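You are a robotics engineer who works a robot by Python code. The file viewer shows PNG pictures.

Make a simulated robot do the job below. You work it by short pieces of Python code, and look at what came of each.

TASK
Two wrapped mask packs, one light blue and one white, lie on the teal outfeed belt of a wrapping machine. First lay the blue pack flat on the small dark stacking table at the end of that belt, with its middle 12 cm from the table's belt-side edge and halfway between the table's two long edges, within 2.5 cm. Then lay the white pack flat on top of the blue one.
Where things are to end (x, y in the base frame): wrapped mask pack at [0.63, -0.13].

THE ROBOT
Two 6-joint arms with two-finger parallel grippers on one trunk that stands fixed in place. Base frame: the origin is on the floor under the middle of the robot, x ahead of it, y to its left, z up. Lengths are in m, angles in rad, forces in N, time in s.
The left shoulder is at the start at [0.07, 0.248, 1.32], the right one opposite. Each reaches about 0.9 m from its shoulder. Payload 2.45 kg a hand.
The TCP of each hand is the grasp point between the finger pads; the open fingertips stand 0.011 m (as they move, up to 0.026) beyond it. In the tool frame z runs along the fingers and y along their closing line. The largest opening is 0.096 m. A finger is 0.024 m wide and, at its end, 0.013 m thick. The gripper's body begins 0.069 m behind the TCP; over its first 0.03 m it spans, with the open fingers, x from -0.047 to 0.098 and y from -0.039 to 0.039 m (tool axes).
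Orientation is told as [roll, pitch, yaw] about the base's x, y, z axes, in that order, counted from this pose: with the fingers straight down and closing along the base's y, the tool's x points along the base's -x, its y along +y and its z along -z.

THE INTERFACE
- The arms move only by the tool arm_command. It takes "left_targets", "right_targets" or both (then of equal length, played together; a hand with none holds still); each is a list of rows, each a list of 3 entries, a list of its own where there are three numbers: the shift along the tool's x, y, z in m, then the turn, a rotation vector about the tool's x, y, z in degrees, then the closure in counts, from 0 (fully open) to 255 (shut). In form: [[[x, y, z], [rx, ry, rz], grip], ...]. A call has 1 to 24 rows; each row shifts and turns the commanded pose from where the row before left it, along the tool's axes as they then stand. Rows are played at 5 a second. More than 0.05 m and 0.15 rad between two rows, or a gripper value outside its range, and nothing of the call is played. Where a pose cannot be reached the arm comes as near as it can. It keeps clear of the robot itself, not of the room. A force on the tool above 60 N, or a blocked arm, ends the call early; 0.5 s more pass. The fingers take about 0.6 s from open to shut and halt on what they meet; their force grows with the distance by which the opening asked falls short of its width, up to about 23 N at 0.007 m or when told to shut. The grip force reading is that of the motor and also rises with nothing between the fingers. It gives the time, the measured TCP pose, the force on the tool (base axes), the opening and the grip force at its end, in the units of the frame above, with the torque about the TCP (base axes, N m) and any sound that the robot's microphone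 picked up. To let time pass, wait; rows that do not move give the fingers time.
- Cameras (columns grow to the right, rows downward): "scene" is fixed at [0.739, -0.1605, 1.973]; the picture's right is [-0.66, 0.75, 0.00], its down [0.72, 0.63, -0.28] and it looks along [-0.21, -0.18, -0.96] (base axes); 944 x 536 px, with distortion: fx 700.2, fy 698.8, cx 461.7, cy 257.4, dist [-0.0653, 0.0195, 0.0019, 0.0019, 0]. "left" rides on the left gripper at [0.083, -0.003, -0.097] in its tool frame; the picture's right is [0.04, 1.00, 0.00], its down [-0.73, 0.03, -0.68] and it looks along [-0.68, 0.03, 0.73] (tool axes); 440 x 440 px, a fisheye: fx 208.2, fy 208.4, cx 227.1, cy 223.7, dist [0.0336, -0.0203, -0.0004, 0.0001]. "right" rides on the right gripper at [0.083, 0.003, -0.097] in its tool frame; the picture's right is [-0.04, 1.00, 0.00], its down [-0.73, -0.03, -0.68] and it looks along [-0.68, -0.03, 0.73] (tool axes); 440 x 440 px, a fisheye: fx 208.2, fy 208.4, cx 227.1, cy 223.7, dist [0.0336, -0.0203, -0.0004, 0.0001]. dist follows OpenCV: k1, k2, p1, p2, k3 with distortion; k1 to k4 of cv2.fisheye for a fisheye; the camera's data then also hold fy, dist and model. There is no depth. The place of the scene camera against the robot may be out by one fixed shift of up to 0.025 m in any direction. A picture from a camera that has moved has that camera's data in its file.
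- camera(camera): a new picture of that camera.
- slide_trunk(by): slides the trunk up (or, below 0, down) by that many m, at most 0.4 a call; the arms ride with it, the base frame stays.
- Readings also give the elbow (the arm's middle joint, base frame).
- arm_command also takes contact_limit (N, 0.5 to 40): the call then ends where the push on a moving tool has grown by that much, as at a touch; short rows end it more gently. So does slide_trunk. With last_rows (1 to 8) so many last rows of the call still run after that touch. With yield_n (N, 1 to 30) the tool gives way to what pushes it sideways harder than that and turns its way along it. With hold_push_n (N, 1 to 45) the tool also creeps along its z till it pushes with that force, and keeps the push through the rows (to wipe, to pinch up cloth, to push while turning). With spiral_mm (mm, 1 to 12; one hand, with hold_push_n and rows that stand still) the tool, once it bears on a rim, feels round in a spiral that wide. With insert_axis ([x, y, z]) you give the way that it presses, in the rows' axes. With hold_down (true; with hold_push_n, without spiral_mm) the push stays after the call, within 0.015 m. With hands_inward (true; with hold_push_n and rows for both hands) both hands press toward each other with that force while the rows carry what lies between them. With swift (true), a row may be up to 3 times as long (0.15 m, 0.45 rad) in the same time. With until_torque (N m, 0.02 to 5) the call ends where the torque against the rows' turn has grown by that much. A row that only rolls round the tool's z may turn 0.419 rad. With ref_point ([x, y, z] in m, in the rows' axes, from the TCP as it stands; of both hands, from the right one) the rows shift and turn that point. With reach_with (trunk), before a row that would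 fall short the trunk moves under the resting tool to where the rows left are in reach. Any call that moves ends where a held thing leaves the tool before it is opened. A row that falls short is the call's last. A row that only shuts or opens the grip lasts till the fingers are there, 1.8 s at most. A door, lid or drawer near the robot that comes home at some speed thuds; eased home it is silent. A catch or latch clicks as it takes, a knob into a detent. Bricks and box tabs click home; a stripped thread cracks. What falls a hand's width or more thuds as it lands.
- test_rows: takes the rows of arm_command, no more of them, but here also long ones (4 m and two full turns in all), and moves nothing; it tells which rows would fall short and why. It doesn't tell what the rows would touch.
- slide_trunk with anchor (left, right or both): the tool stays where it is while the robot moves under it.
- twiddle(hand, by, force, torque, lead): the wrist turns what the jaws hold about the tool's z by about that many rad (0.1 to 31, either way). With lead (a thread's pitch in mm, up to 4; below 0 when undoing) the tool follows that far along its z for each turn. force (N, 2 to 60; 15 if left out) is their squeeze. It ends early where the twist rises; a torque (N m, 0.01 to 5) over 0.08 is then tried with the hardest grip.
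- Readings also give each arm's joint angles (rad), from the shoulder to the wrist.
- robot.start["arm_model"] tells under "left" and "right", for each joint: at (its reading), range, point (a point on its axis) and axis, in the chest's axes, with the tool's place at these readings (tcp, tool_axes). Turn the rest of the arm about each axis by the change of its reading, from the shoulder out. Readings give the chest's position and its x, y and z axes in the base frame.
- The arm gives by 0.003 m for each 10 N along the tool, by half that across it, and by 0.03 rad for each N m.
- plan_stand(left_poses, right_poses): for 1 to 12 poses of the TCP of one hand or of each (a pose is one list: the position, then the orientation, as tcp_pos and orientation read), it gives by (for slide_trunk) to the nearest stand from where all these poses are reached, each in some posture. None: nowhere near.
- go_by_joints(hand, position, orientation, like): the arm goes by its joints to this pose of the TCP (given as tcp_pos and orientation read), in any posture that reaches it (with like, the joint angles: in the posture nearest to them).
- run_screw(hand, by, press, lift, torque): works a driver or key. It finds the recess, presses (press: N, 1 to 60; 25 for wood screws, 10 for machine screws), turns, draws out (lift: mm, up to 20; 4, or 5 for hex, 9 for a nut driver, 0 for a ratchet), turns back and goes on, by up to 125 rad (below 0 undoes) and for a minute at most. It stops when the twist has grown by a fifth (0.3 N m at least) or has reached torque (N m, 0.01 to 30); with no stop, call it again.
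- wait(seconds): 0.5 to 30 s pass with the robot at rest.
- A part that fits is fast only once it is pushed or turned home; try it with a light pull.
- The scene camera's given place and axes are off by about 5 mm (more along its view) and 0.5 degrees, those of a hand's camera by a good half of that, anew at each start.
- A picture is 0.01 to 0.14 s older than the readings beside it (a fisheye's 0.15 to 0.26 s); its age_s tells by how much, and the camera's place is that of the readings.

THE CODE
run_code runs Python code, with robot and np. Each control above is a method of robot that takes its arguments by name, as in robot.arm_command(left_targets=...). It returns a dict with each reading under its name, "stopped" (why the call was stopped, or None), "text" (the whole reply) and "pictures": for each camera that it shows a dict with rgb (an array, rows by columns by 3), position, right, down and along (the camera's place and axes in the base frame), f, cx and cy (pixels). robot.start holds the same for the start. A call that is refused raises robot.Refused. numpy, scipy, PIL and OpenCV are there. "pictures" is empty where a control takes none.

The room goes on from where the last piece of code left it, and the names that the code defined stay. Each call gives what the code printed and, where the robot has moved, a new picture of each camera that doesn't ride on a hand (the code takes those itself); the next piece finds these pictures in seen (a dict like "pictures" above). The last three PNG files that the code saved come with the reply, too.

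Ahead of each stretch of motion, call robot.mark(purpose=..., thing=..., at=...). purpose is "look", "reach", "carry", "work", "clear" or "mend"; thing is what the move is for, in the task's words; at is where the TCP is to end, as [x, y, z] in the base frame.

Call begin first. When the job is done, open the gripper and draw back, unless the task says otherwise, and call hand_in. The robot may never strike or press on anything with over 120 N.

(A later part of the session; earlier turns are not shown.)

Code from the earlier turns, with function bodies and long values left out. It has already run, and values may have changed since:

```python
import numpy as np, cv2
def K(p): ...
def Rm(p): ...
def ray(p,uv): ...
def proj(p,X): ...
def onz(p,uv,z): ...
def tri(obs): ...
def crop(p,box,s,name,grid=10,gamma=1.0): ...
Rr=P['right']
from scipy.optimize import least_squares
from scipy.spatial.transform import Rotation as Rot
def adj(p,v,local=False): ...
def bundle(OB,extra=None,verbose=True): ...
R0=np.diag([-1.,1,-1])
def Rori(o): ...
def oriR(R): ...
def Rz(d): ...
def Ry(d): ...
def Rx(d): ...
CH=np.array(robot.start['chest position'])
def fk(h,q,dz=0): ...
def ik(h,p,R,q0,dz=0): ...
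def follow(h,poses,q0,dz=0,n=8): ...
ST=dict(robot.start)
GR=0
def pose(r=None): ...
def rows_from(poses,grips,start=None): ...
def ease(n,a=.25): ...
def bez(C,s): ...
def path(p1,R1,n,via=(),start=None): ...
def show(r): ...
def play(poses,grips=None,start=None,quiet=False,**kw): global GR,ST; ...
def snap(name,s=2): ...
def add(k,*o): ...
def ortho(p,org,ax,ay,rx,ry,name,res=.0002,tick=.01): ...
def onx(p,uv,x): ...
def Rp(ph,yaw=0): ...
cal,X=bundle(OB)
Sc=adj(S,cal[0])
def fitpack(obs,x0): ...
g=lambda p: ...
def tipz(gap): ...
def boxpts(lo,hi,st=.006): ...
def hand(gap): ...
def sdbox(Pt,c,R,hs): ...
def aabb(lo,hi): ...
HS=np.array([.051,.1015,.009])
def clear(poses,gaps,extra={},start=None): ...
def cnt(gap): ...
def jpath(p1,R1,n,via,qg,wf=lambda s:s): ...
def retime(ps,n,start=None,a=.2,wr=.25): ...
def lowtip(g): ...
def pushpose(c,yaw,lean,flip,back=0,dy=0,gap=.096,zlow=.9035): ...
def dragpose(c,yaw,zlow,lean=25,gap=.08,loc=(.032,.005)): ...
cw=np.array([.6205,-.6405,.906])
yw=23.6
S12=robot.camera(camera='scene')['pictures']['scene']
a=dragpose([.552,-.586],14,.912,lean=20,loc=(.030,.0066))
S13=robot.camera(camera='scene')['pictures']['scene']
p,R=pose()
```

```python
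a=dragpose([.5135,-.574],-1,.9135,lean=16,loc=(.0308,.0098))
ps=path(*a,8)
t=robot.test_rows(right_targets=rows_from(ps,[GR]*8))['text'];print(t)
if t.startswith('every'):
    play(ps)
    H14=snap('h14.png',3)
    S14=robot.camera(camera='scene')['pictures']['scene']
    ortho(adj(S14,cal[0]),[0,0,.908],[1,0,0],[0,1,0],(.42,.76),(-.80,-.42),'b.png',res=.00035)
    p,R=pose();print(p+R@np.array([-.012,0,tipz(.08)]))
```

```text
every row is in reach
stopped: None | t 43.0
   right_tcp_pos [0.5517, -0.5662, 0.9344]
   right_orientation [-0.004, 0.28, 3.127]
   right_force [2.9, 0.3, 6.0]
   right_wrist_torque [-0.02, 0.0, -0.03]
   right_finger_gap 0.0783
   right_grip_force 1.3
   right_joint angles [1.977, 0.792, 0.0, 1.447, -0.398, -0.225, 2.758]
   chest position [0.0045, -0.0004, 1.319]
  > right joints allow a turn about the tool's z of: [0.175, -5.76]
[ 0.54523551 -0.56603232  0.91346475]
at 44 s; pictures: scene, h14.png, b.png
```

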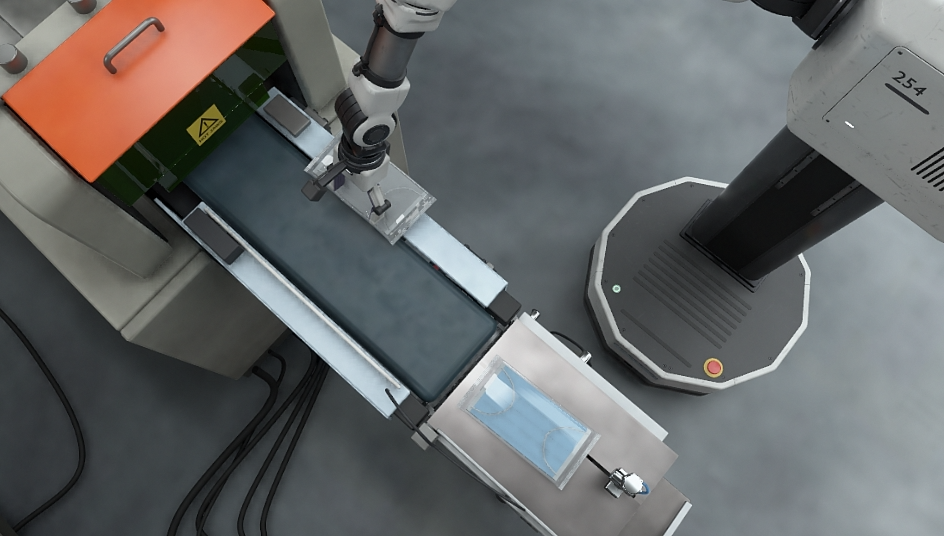

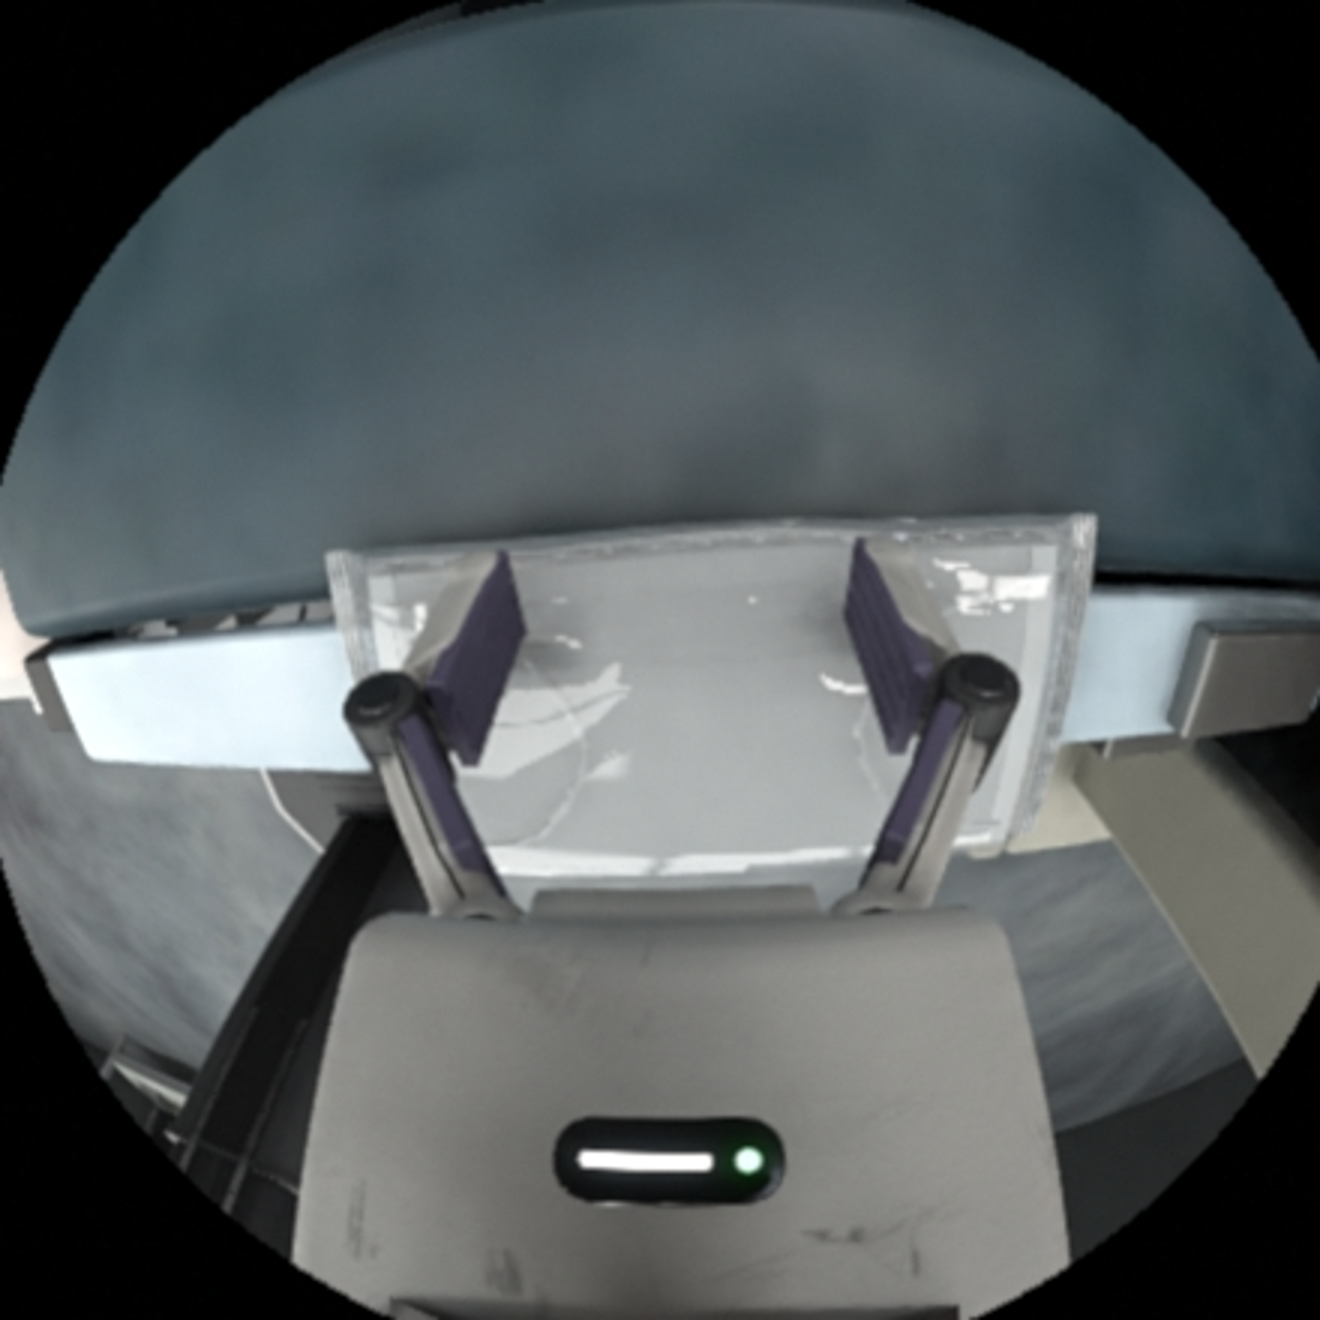

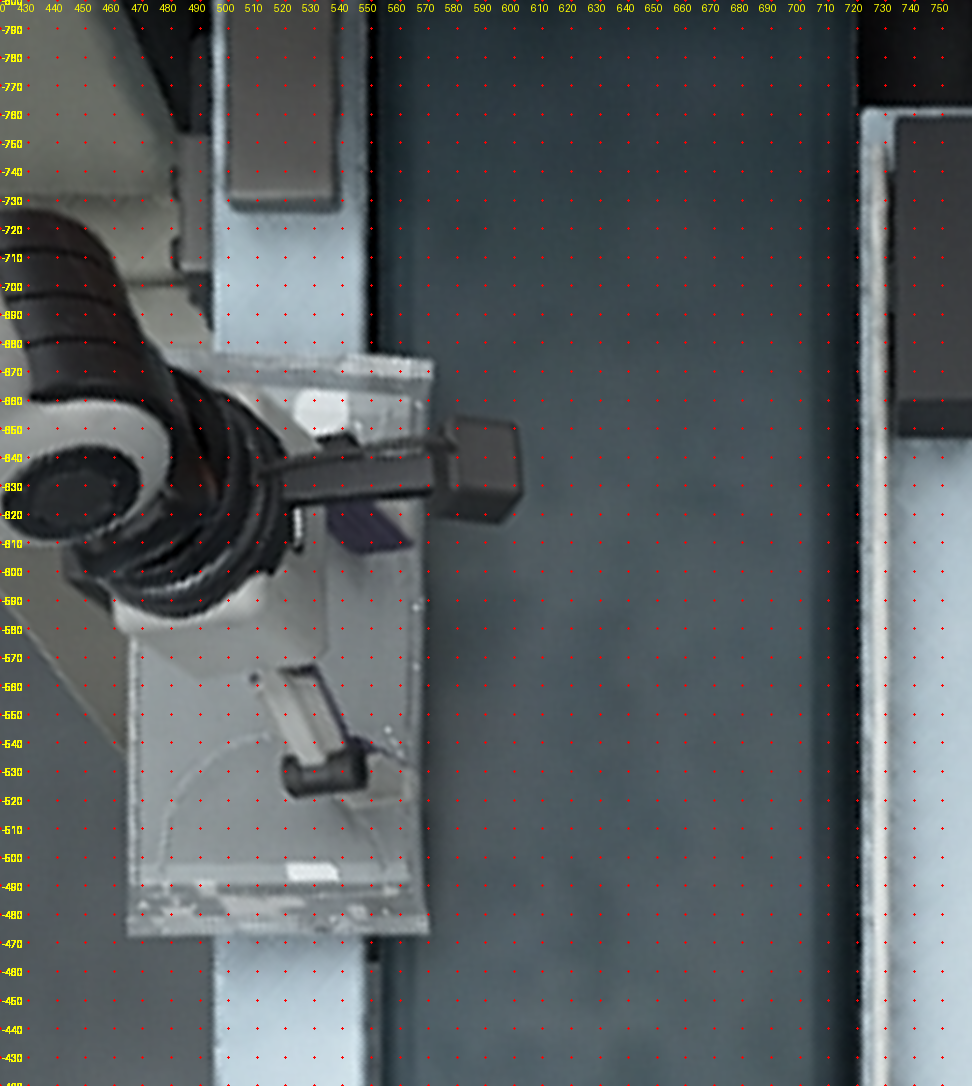

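```python
print('machine corner',tri([(Sc,(386,78)),(adj(Rr,cal[1]),(111,72))]))
cw2=np.array([.5165,-.575,.9105])
pre=np.array([.426,-.575,.910]); Rpre=Rp(0,0)
ps=retime(jpath(pre,Rpre,40,[[.556,-.566,1.03],[.395,-.573,.99]],[1.2,.8,0,1.5,-.8,1.8,1.7],wf=lambda s:s*s*(2-s)*.5+s*.5),23)
gaps=np.r_[[.08]*9,np.linspace(.08,.05,10),[.05]*4]
clear(ps,gaps,{'white':(cw2,np.eye(3),HS)})
gr=[cnt(g) for g in gaps]; rw=rows_from(ps,gr)
t=robot.test_rows(right_targets=rw)['text'];m=max(np.linalg.norm(r[1]) for r in rw);print(t,m)
```

```text
machine corner (array([ 0.29708996, -0.76205147,  0.74658836]), [np.float64(0.003507848067984648), np.float64(0.0035078480679841917)])
q0 [ 1.96  0.78  0.    1.42 -0.34 -0.24  2.71] q1 [ 1.24  0.87  0.    1.51 -0.86  1.86  1.62] 2.247141794316011e-11 5.417585427347116e-13
[ 1.24  0.78  0.    1.43 -0.86 -0.24  1.62] [ 2.36  1.55  0.    2.02 -0.34  1.86  2.71]
[ 0.552 -0.566  0.937] pitch 90 gap 0.080 {'rail': 19, 'belt': 17, 'white': -4}
[ 0.551 -0.566  0.945] pitch 91 gap 0.080 {'rail': 26, 'belt': 24, 'white': 3}
[ 0.549 -0.566  0.956] pitch 92 gap 0.080 {'white': 13}
[ 0.544 -0.567  0.968] pitch 94 gap 0.080 {'white': 23}
[ 0.535 -0.567  0.978] pitch 96 gap 0.080 {}
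[ 0.524 -0.567  0.985] pitch 100 gap 0.080 {}
[ 0.512 -0.568  0.989] pitch 103 gap 0.080 {}
[ 0.497 -0.569  0.99 ] pitch 105 gap 0.080 {}
[ 0.481 -0.57   0.989] pitch 95 gap 0.080 {}
[ 0.47  -0.57   0.985] pitch 77 gap 0.080 {}
[ 0.46  -0.571  0.981] pitch 59 gap 0.077 {}
[ 0.451 -0.571  0.976] pitch 46 gap 0.073 {'white': 20}
[ 0.443 -0.572  0.971] pitch 36 gap 0.070 {'white': 12}
[ 0.436 -0.573  0.964] pitch 28 gap 0.067 {'white': 12}
[ 0.43  -0.573  0.957] pitch 22 gap 0.063 {'white': 12}
[ 0.426 -0.573  0.949] pitch 18 gap 0.060 {'white': 16}
[ 0.423 -0.574  0.941] pitch 13 gap 0.057 {'white': 18}
[ 0.422 -0.574  0.932] pitch 10 gap 0.053 {'white': 20}
[ 0.422 -0.575  0.924] pitch 6 gap 0.050 {'white': 19}
[ 0.424 -0.575  0.918] pitch 3 gap 0.050 {'white': 20}
[ 0.425 -0.575  0.913] pitch 1 gap 0.050 {'white': 21}
[ 0.426 -0.575  0.911] pitch 0 gap 0.050 {'white': 22}
[ 0.426 -0.575  0.91 ] pitch 0 gap 0.050 {'white': 22}
right hand would fall short: row 9, 10 (row 9: the arm can't take that pose from this posture; short by 0.016 m and 0.122 rad; another posture of the arm reaches the last pose; with reach_with the robot looks for a place from which the rows are in reach) 8.685294174229822
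at 44 s; pictures: scene
```

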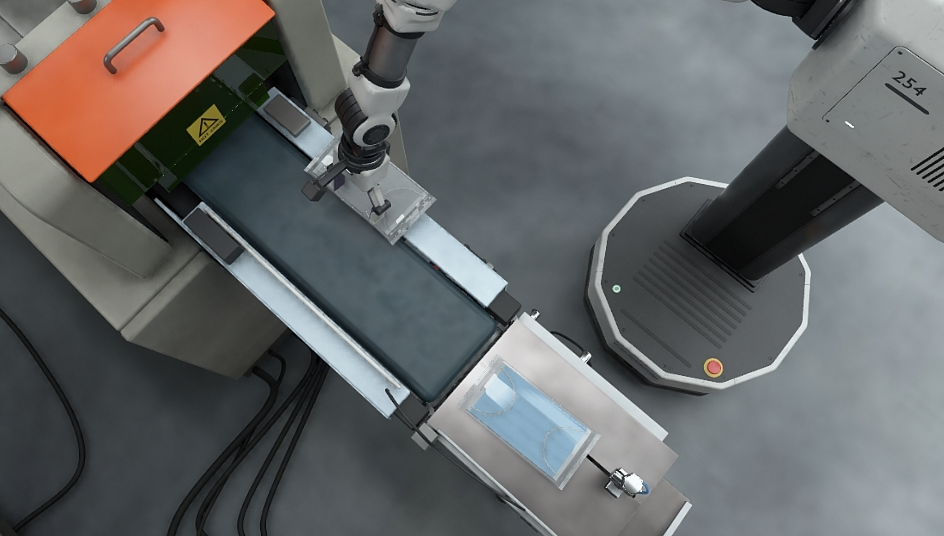

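```python
def jointpath(p1,R1,n,qg,bump):
    p0,Ra=pose(); dz=ST['chest position'][2]-CH[2]
    q0,_=ik('right',p0,Ra,ST['right_joint angles'],dz); q1,_=ik('right',np.array(p1),R1,qg,dz)
    out=[]
    for s in np.linspace(0,1,n+1)[1:]:
        p,R,_=fk('right',q0+(q1-q0)*s,dz); U,_,Vt=np.linalg.svd(R); out.append((p,U@Vt))
    return out
def trace(ps):
    q=np.array(ST['right_joint angles']);Q=[];E=[]
    for p,R in ps:
        q,e=ik('right',p,R,q);Q.append(q);E.append(e)
    return np.array(Q),max(E)
def minclear(ps,gaps,b,i0=3): return min(sdbox(p+hand(g)@R.T,*b) for (p,R),g in list(zip(ps,gaps))[i0:])
p,R=pose(); rv=Rot.from_matrix(Rpre@R.T).as_rotvec()
C={}
for yv in (-.566,-.53,-.50):
  for xv in (.395,.38):
    via=[[.556,-.566,1.02],[xv,yv,.985]]
    C['slerp',yv,xv]=retime([(bez([p,*via,pre],s),Rot.from_rotvec(rv*s).as_matrix()@R) for s in np.linspace(0,1,41)[1:]],24)
    C['euler',yv,xv]=retime([(bez([p,*via,pre],s),Ry(-16-74*s)@Rz(179+91*s)@R0) for s in np.linspace(0,1,41)[1:]],24)
gaps=np.r_[[.08]*5,np.linspace(.08,.05,9),[.05]*10]; gr=[cnt(g) for g in gaps]
for k,ps in C.items():
    Q,e=trace(ps); rw=rows_from(ps,gr)
    print(k,'q2max %.2f'%Q[:,1].max(),'step',np.abs(np.diff(Q,axis=0)).max(0).round(2),'e %.3f'%e,'clr %.3f'%minclear(ps,gaps,(cw2,np.eye(3),HS)),'rot %.1f'%max(np.linalg.norm(r[1]) for r in rw),robot.test_rows(right_targets=rw)['text'][:60])
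for yv1,yv in ((-.55,-.53),(-.54,-.50),(-.52,-.48)):
    ps=retime(jpath(pre,Rpre,40,[[.56,yv1,1.02],[.385,yv,.985]],[1.2,.8,0,1.5,-.8,1.8,1.7]),24);C['j',yv]=ps
    Q,e=trace(ps); rw=rows_from(ps,gr)
    print(yv,'q2max %.2f'%Q[:,1].max(),'step',np.abs(np.diff(Q,axis=0)).max(0).round(2),'e %.3f'%e,'clr %.3f'%minclear(ps,gaps,(cw2,np.eye(3),HS)),'rot %.1f'%max(np.linalg.norm(r[1]) for r in rw),robot.test_rows(right_targets=rw)['text'][:60])
```

```text
('slerp', -0.566, 0.395) q2max 2.27 step [0.73 0.92 0.   0.27 1.61 0.84 1.62] e 0.105 clr 0.007 rot 5.9 right hand would fall short: row 4, 5, 6, 7, 8, 9, 10, 11, 1
('euler', -0.566, 0.395) q2max 2.27 step [0.11 0.17 0.   0.1  1.42 0.15 1.59] e 0.018 clr 0.011 rot 6.2 right hand would fall short: row 5, 6, 7, 8, 9, 10, 11, 12, 
('slerp', -0.566, 0.38) q2max 2.27 step [0.68 0.87 0.   0.28 1.6  0.81 1.6 ] e 0.109 clr 0.007 rot 5.9 right hand would fall short: row 4, 5, 6, 7, 8, 9, 10, 11, 1
('euler', -0.566, 0.38) q2max 2.27 step [0.17 0.24 0.   0.11 1.46 0.16 1.64] e 0.022 clr 0.011 rot 6.2 right hand would fall short: row 5, 6, 7, 8, 9, 10, 11, 12, 
('slerp', -0.53, 0.395) q2max 2.27 step [0.74 0.96 0.   0.29 1.64 0.87 1.68] e 0.108 clr 0.007 rot 5.9 right hand would fall short: row 4, 5, 6, 7, 8, 9, 10, 11, 1
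('euler', -0.53, 0.395) q2max 2.27 step [0.14 0.21 0.   0.11 1.38 0.16 1.55] e 0.015 clr 0.011 rot 6.2 right hand would fall short: row 5, 6, 7, 8, 9, 10, 11, 12, 
('slerp', -0.53, 0.38) q2max 2.27 step [0.7  0.92 0.   0.27 1.62 0.85 1.66] e 0.112 clr 0.007 rot 5.9 right hand would fall short: row 4, 5, 6, 7, 8, 9, 10, 11, 1
('euler', -0.53, 0.38) q2max 2.27 step [0.11 0.18 0.   0.12 1.42 0.17 1.59] e 0.019 clr 0.011 rot 6.2 right hand would fall short: row 5, 6, 7, 8, 9, 10, 11, 12, 
('slerp', -0.5, 0.395) q2max 2.27 step [0.74 1.   0.   0.3  1.65 0.89 1.71] e 0.110 clr 0.007 rot 5.9 right hand would fall short: row 4, 5, 6, 7, 8, 9, 10, 11, 1
('euler', -0.5, 0.395) q2max 2.27 step [0.13 0.21 0.   0.12 1.35 0.17 1.52] e 0.013 clr 0.011 rot 6.2 right hand would fall short: row 5, 6, 7, 8, 9, 10, 11, 12, 
('slerp', -0.5, 0.38) q2max 2.27 step [0.71 0.96 0.   0.29 1.64 0.88 1.69] e 0.114 clr 0.007 rot 5.9 right hand would fall short: row 4, 5, 6, 7, 8, 9, 10, 11, 1
('euler', -0.5, 0.38) q2max 2.27 step [0.14 0.23 0.   0.12 1.38 0.18 1.55] e 0.015 clr 0.011 rot 6.2 right hand would fall short: row 5, 6, 7, 8, 9, 10, 11, 12, 
q0 [ 1.96  0.78  0.    1.42 -0.34 -0.24  2.71] q1 [ 1.24  0.87  0.    1.51 -0.86  1.86  1.62] 2.247141794316011e-11 5.417585427347116e-13
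[ 1.24  0.78  0.    1.43 -0.86 -0.24  1.62] [ 2.23  1.37  0.    2.05 -0.34  1.86  2.71]
-0.53 q2max 1.36 step [0.08 0.11 0.   0.09 0.08 0.16 0.08] e 0.000 clr 0.012 rot 7.4 right hand would fall short: row 5 (row 5: joint 6 at its en
q0 [ 1.96  0.78  0.    1.42 -0.34 -0.24  2.71] q1 [ 1.24  0.87  0.    1.51 -0.86  1.86  1.62] 2.247141794316011e-11 5.417585427347116e-13
[ 1.24  0.78  0.    1.43 -0.86 -0.24  1.62] [ 2.22  1.34  0.    2.08 -0.34  1.86  2.71]
-0.5 q2max 1.34 step [0.08 0.1  0.   0.09 0.08 0.16 0.09] e 0.000 clr 0.013 rot 7.3 right hand would fall short: row 5 (row 5: joint 6 at its en
q0 [ 1.96  0.78  0.    1.42 -0.34 -0.24  2.71] q1 [ 1.24  0.87  0.    1.51 -0.86  1.86  1.62] 2.247141794316011e-11 5.417585427347116e-13
[ 1.24  0.78  0.    1.43 -0.86 -0.24  1.62] [ 2.22  1.31  0.    2.1  -0.34  1.86  2.71]
-0.48 q2max 1.31 step [0.08 0.1  0.   0.09 0.07 0.17 0.09] e 0.000 clr 0.015 rot 7.2 right hand would fall short: row 5 (row 5: joint 6 at its en
at 44 s; pictures: scene
```

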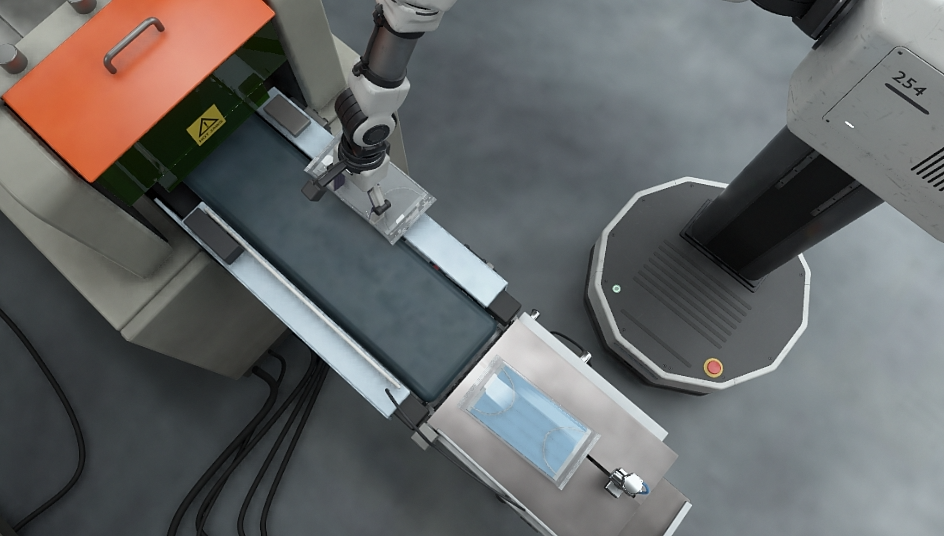

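```python
best=None
for lead in (2,3):
  for yv1,yv in ((-.555,-.52),(-.545,-.50)):
    ps=retime(jpath(pre,Rpre,40,[[.56,yv1,1.025],[.385,yv,.99]],[1.2,.8,0,1.5,-.8,1.8,1.7],wf=lambda s:np.array([s,s**1.15,1-(1-s)**lead])),24)
    Q,e=trace(ps); rw=rows_from(ps,gr); t=robot.test_rows(right_targets=rw)['text']; c=minclear(ps,gaps,(cw2,np.eye(3),HS)); m=max(np.linalg.norm(r[1]) for r in rw)
    print(lead,yv,'q2max %.2f'%Q[:,1].max(),'e %.3f'%e,'clr %.3f'%c,'rot %.1f'%m,t[:200])
    if best is None and t.startswith('every') and c>.012 and m<8.5: best=ps
if best:
    clear(best,gaps,{'white':(cw2,np.eye(3),HS)})
    robot.mark(purpose='reach',thing='white mask pack',at=[.463,-.575,.910])
    play(best,gr)
    H15=snap('h15.png',3)
    S15=robot.camera(camera='scene')['pictures']['scene']
    ortho(adj(S15,cal[0]),[0,0,.908],[1,0,0],[0,1,0],(.36,.70),(-.80,-.42),'b.png',res=.00035)
    ortho(adj(H15,cal[1]),[.469,0,0],[0,1,0],[0,0,1],(-.70,-.46),(.86,.95),'a.png',res=.00016)
```

```text
q0 [ 1.96  0.78  0.    1.42 -0.34 -0.24  2.71] q1 [ 1.24  0.87  0.    1.51 -0.86  1.86  1.62] 2.247141794316011e-11 5.417585427347116e-13
[ 1.24  0.78  0.    1.43 -0.86 -0.24  1.62] [ 2.3   1.47  0.    2.07 -0.34  1.86  2.7 ]
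2 -0.52 q2max 1.46 e 0.000 clr 0.013 rot 7.2 right hand would fall short: row 6 (row 6: joint 6 at its end (1 is at the shoulder); short by 0.013 m and 0.122 rad; another posture of the arm reaches the last pose; with reach_with the robot looks 
q0 [ 1.96  0.78  0.    1.42 -0.34 -0.24  2.71] q1 [ 1.24  0.87  0.    1.51 -0.86  1.86  1.62] 2.247141794316011e-11 5.417585427347116e-13
[ 1.24  0.78  0.    1.43 -0.86 -0.24  1.62] [ 2.29  1.45  0.    2.08 -0.34  1.86  2.7 ]
2 -0.5 q2max 1.43 e 0.000 clr 0.013 rot 7.1 right hand would fall short: row 6 (row 6: joint 6 at its end (1 is at the shoulder); short by 0.012 m and 0.105 rad; another posture of the arm reaches the last pose; with reach_with the robot looks 
q0 [ 1.96  0.78  0.    1.42 -0.34 -0.24  2.71] q1 [ 1.24  0.87  0.    1.51 -0.86  1.86  1.62] 2.247141794316011e-11 5.417585427347116e-13
[ 1.24  0.78  0.    1.43 -0.86 -0.24  1.62] [ 2.3   1.47  0.    2.07 -0.34  1.86  2.7 ]
3 -0.52 q2max 1.46 e 0.000 clr 0.008 rot 7.1 right hand would fall short: row 6 (row 6: joint 6 at its end (1 is at the shoulder); short by 0.004 m and 0.035 rad; another posture of the arm reaches the last pose; with reach_with the robot looks 
q0 [ 1.96  0.78  0.    1.42 -0.34 -0.24  2.71] q1 [ 1.24  0.87  0.    1.51 -0.86  1.86  1.62] 2.247141794316011e-11 5.417585427347116e-13
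[ 1.24  0.78  0.    1.43 -0.86 -0.24  1.62] [ 2.29  1.45  0.    2.08 -0.34  1.86  2.7 ]
3 -0.5 q2max 1.44 e 0.000 clr 0.008 rot 7.0 right hand would fall short: row 6 (row 6: joint 6 at its end (1 is at the shoulder); short by 0.004 m and 0.035 rad; another posture of the arm reaches the last pose; with reach_with the robot looks
at 44 s; pictures: scene
```

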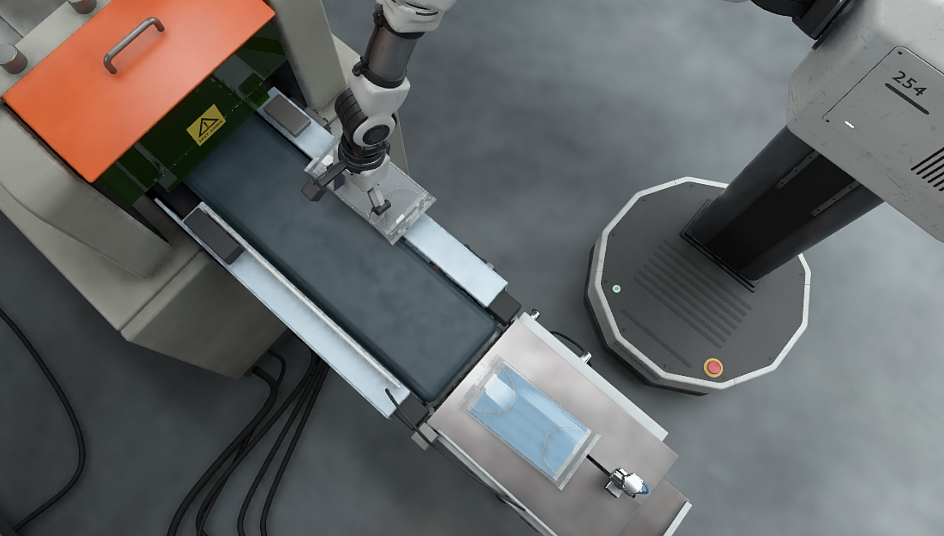

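```python
p,R=pose(); qa=np.array(ST['right_joint angles']); dz=ST['chest position'][2]-CH[2]
pf,Rf,_=fk('right',qa,dz); print(p-pf,Rot.from_matrix(R@Rf.T).as_rotvec())
def jpath2(p1,R1,n,via,qg,wf=lambda s:s,k=1):
    p0,Ra=pose(); dz=ST['chest position'][2]-CH[2]
    dp=k*(p0-fk('right',np.array(ST['right_joint angles']),dz)[0])
    q0,_=ik('right',p0-dp,Ra,ST['right_joint angles'],dz); q1,_=ik('right',np.array(p1)-dp,R1,qg,dz)
    out=[];q=q0.copy()
    for s in ease(n):
        pt=bez([p0,*via,p1],s); q[4:]=q0[4:]+(q1[4:]-q0[4:])*wf(s)
        def f(x):
            qq=q.copy();qq[[0,1,3]]=x;return fk('right',qq,dz)[0]+dp-pt
        q[[0,1,3]]=least_squares(f,q[[0,1,3]]).x
        U,_,Vt=np.linalg.svd(fk('right',q,dz)[1]); out.append((pt,U@Vt))
    out[-1]=(np.array(p1),R1)
    return out
good=[]
for k in (1,.5,1.5):
  for lead,pw in ((1,1),(1.5,1),(1.5,.9)):
    ps=retime(jpath2(pre,Rpre,40,[[.56,-.555,1.025],[.385,-.52,.99]],[1.2,.8,0,1.5,-.8,1.8,1.7],wf=lambda s:np.array([s,s**pw,1-max(0,1-s)**lead]),k=k),23)
    gaps=np.r_[[.08]*5,np.linspace(.08,.05,9),[.05]*9]; gr=[cnt(g) for g in gaps]
    rw=rows_from(ps,gr); t=robot.test_rows(right_targets=rw)['text']; c=minclear(ps,gaps,(cw2,np.eye(3),HS)); m=max(np.linalg.norm(r[1]) for r in rw)
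    print(k,lead,pw,'clr %.3f'%c,'rot %.1f'%m,t[:140])
    if t.startswith('every') and c>.012 and m<8.5: good.append(ps)
if good: clear(good[0],gaps,{'white':(cw2,np.eye(3),HS)})
```

```text
[ 0.00394509 -0.00027535 -0.00158685] [0.00041864 0.00559154 0.00239848]
1 1 1 clr 0.015 rot 8.0 every row is in reach
1 1.5 1 clr 0.014 rot 7.5 every row is in reach
1 1.5 0.9 clr 0.013 rot 7.4 every row is in reach
0.5 1 1 clr 0.015 rot 7.9 every row is in reach
0.5 1.5 1 clr 0.014 rot 7.5 every row is in reach
0.5 1.5 0.9 clr 0.013 rot 7.3 every row is in reach
1.5 1 1 clr 0.014 rot 8.1 every row is in reach
1.5 1.5 1 clr 0.014 rot 7.6 every row is in reach
1.5 1.5 0.9 clr 0.013 rot 7.5 every row is in reach
[ 0.552 -0.566  0.936] pitch 90 gap 0.080 {'rail': 18, 'belt': 17, 'white': -5}
[ 0.552 -0.565  0.941] pitch 91 gap 0.080 {'rail': 23, 'belt': 21, 'white': 0}
[ 0.551 -0.564  0.949] pitch 91 gap 0.080 {'belt': 27, 'white': 7}
[ 0.549 -0.562  0.959] pitch 91 gap 0.080 {'white': 17}
[ 0.542 -0.559  0.97 ] pitch 92 gap 0.080 {'white': 27}
[ 0.533 -0.556  0.978] pitch 92 gap 0.080 {}
[ 0.52  -0.553  0.984] pitch 92 gap 0.076 {}
[ 0.504 -0.549  0.988] pitch 89 gap 0.073 {}
[ 0.486 -0.547  0.988] pitch 79 gap 0.069 {}
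[ 0.47  -0.545  0.985] pitch 63 gap 0.065 {}
[ 0.457 -0.545  0.98 ] pitch 50 gap 0.061 {'white': 27}
[ 0.446 -0.545  0.974] pitch 39 gap 0.058 {'white': 18}
[ 0.437 -0.547  0.968] pitch 32 gap 0.054 {'white': 15}
[ 0.43  -0.549  0.961] pitch 26 gap 0.050 {'white': 16}
[ 0.425 -0.551  0.953] pitch 21 gap 0.050 {'white': 17}
[ 0.421 -0.555  0.945] pitch 16 gap 0.050 {'white': 20}
[ 0.42  -0.559  0.937] pitch 12 gap 0.050 {'white': 21}
[ 0.42  -0.563  0.929] pitch 9 gap 0.050 {'white': 21}
[ 0.421 -0.567  0.922] pitch 6 gap 0.050 {'white': 21}
[ 0.423 -0.571  0.916] pitch 3 gap 0.050 {'white': 21}
[ 0.425 -0.573  0.913] pitch 1 gap 0.050 {'white': 21}
[ 0.426 -0.575  0.911] pitch 0 gap 0.050 {'white': 22}
[ 0.426 -0.575  0.91 ] pitch 0 gap 0.050 {'white': 22}
at 44 s; pictures: scene
```

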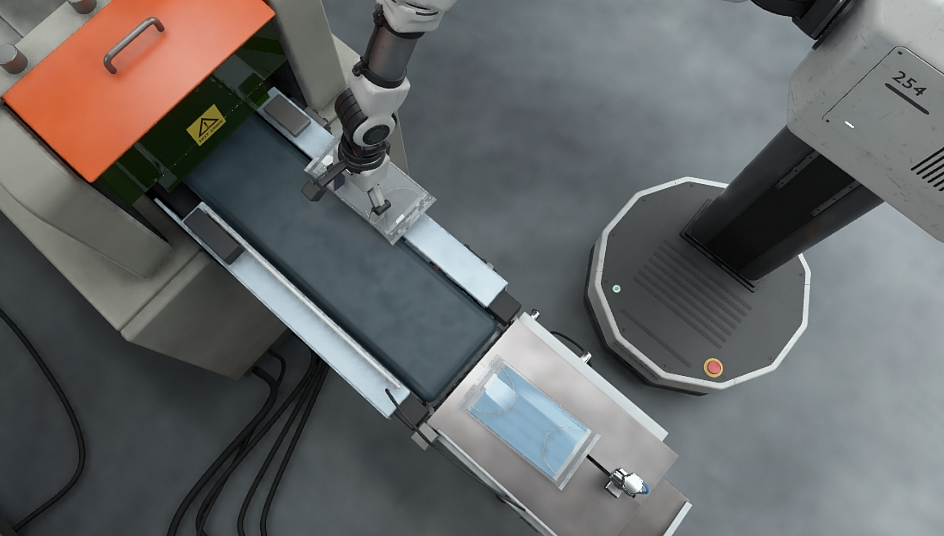

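```python
ps=retime(jpath2(pre,Rpre,40,[[.56,-.557,1.03],[.38,-.515,1.0]],[1.2,.8,0,1.5,-.8,1.8,1.7],wf=lambda s:np.array([s,s,1-max(0,1-s)**1.3])),23)
rw=rows_from(ps,gr); t=robot.test_rows(right_targets=rw)['text']; c=minclear(ps,gaps,(cw2,np.eye(3),HS)); m=max(np.linalg.norm(r[1]) for r in rw);print(t,c,m)
if t.startswith('every') and c>.012 and m<8.5:
    robot.mark(purpose='reach',thing='white mask pack',at=[.463,-.575,.910])
    play(ps,gr)
    H15=snap('h15.png',3)
    S15=robot.camera(camera='scene')['pictures']['scene']
    ortho(adj(S15,cal[0]),[0,0,.908],[1,0,0],[0,1,0],(.36,.70),(-.80,-.42),'b.png',res=.00035)
    ortho(adj(H15,cal[1]),[.469,0,0],[0,1,0],[0,0,1],(-.70,-.46),(.86,.95),'a.png',res=.00016)
```

```text
every row is in reach 0.018074473221915695 7.936429513560327
stopped: None | t 49.2
   right_tcp_pos [0.4256, -0.5742, 0.9095]
   right_orientation [1.563, 0.0, -1.577]
   right_force [-0.6, 0.0, -1.5]
   right_wrist_torque [-0.03, 0.0, 0.02]
   right_finger_gap 0.0506
   right_grip_force 0.1
   right_joint angles [1.246, 0.881, 0.0, 1.529, -0.866, 1.862, 1.604]
   chest position [0.0051, -0.0027, 1.3211]
  > right joints allow a turn about the tool's z of: [1.396, -4.538]
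at 49 s; pictures: scene, h15.png, b.png, a.png
```

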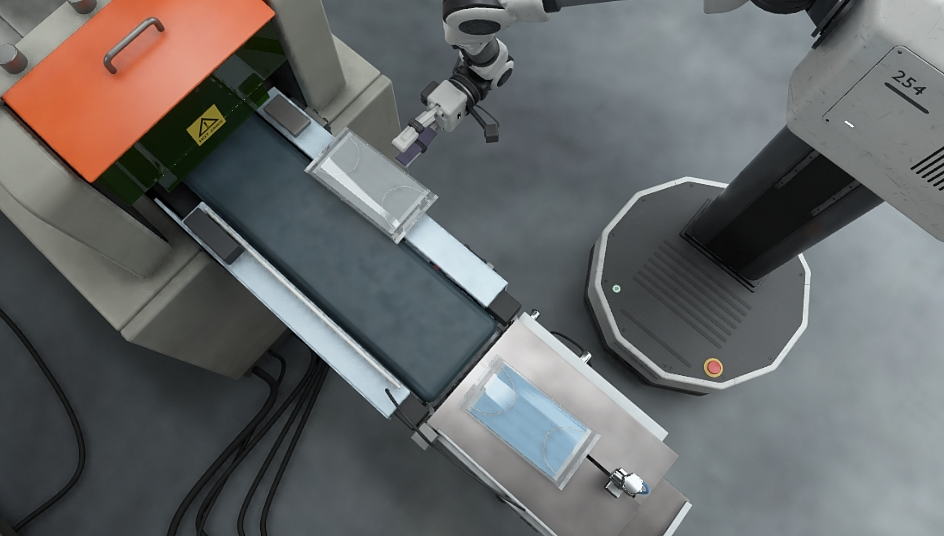

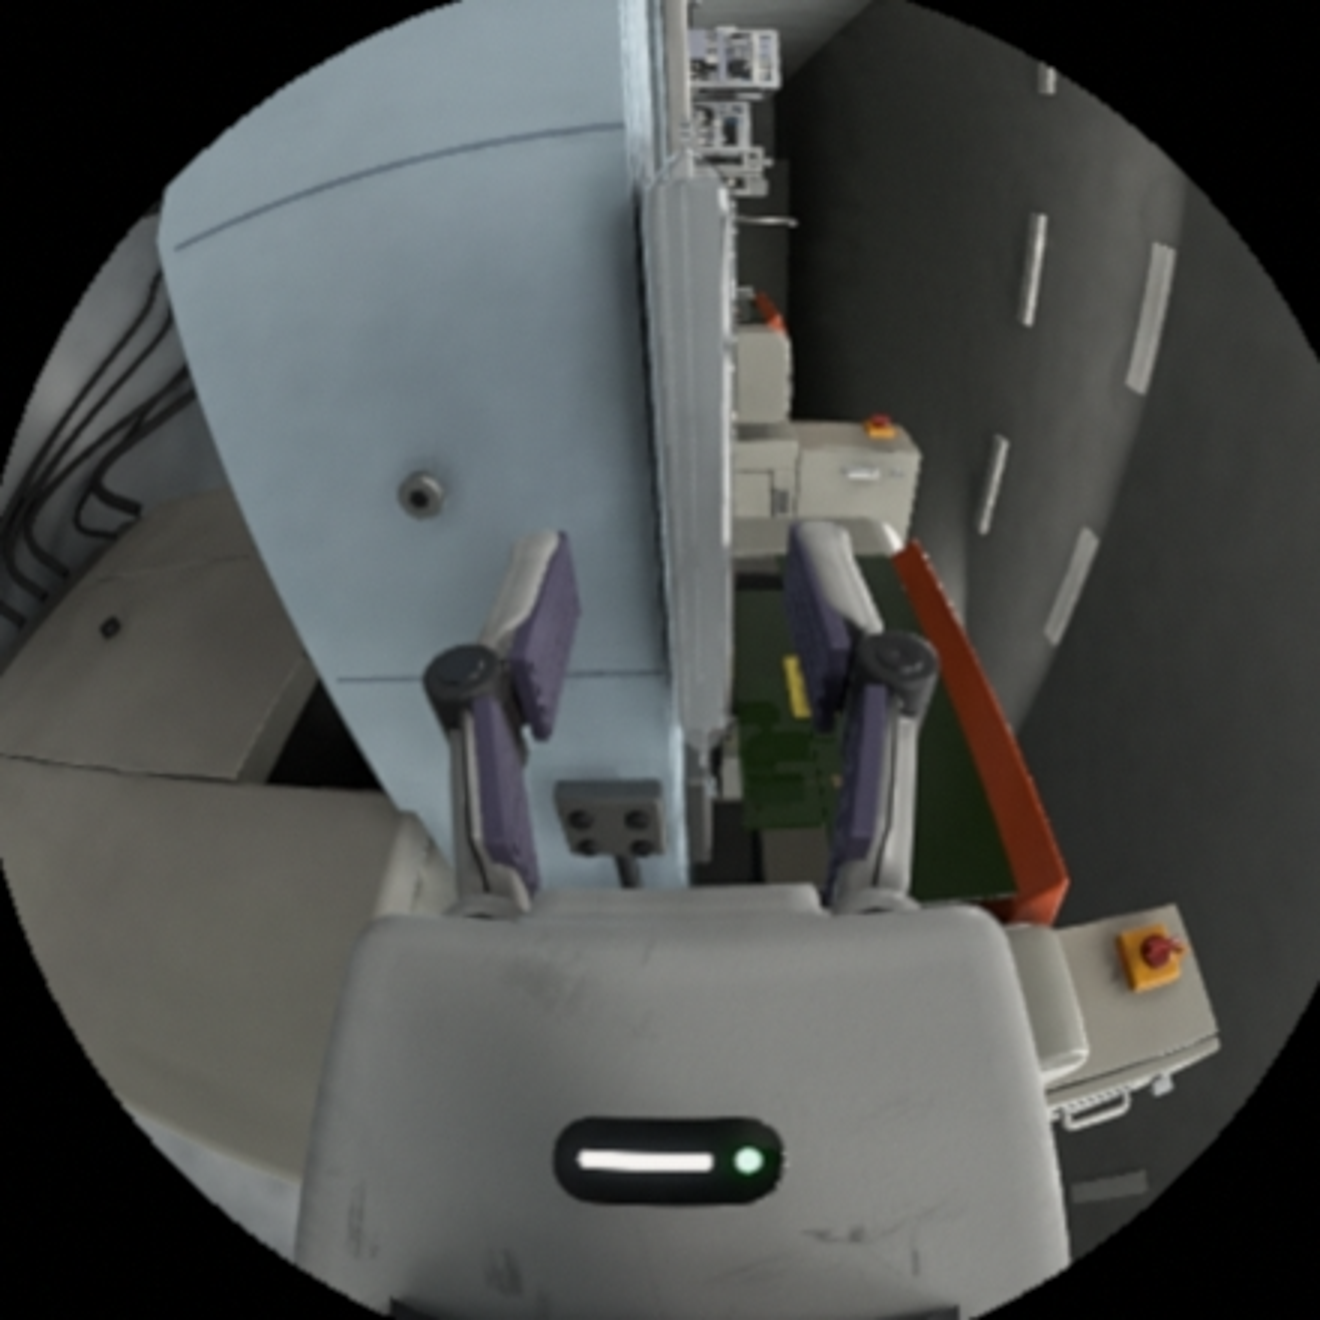

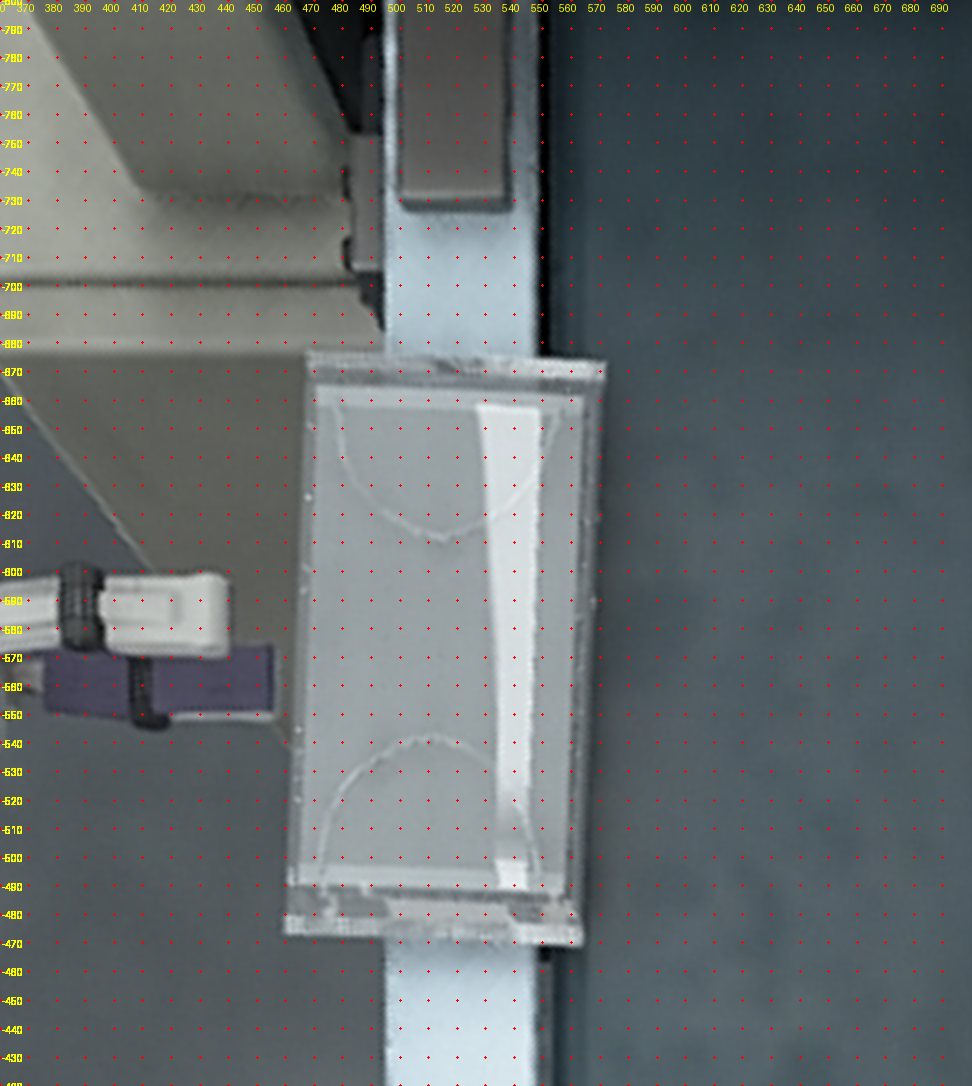

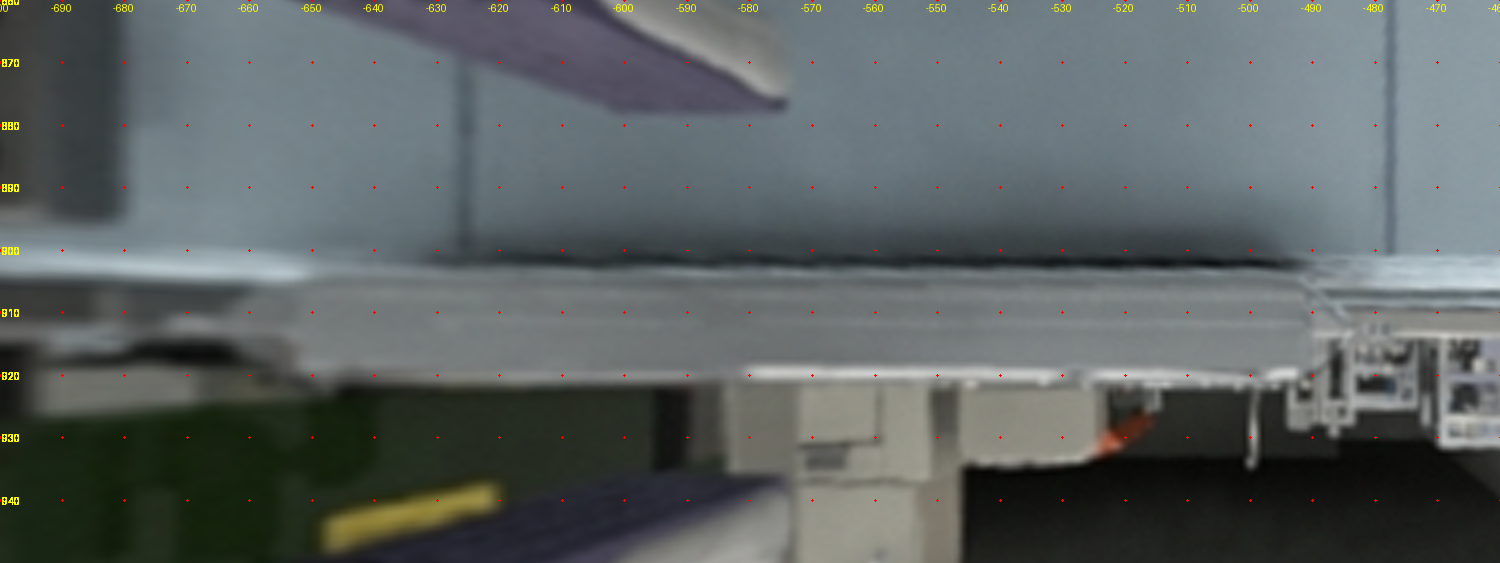

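```python
gp=np.array([.4635,-.578,.9115]); Rg=Rp(0,0)
ps=path(gp,Rg,6)
gaps=[.05,.05,.048,.046,.042,.038]
t=robot.test_rows(right_targets=rows_from(ps,[cnt(g) for g in gaps]))['text'];print(t)
if t.startswith('every'):
    play(ps+[(gp,Rg)]*3,[cnt(g) for g in gaps+[.028,.019,.012]])
    H16=snap('h16.png',3)
    S16=robot.camera(camera='scene')['pictures']['scene']
    ortho(adj(S16,cal[0]),[0,0,.912],[1,0,0],[0,1,0],(.36,.70),(-.80,-.42),'b.png',res=.00035)
```

```text
every row is in reach
stopped: None | t 52.2
   right_tcp_pos [0.4613, -0.5759, 0.9102]
   right_orientation [1.575, -0.003, -1.57]
   right_force [0.8, 0.4, 0.5]
   right_wrist_torque [0.0, -0.06, 0.04]
   right_finger_gap 0.0112
   right_grip_force 5.0
   right_joint angles [1.274, 0.84, 0.0, 1.464, -0.817, 1.805, 1.649]
   chest position [0.0053, -0.0026, 1.3211]
  > right joints allow a turn about the tool's z of: [1.222, -4.538]
at 53 s; pictures: scene, h16.png, b.png
```

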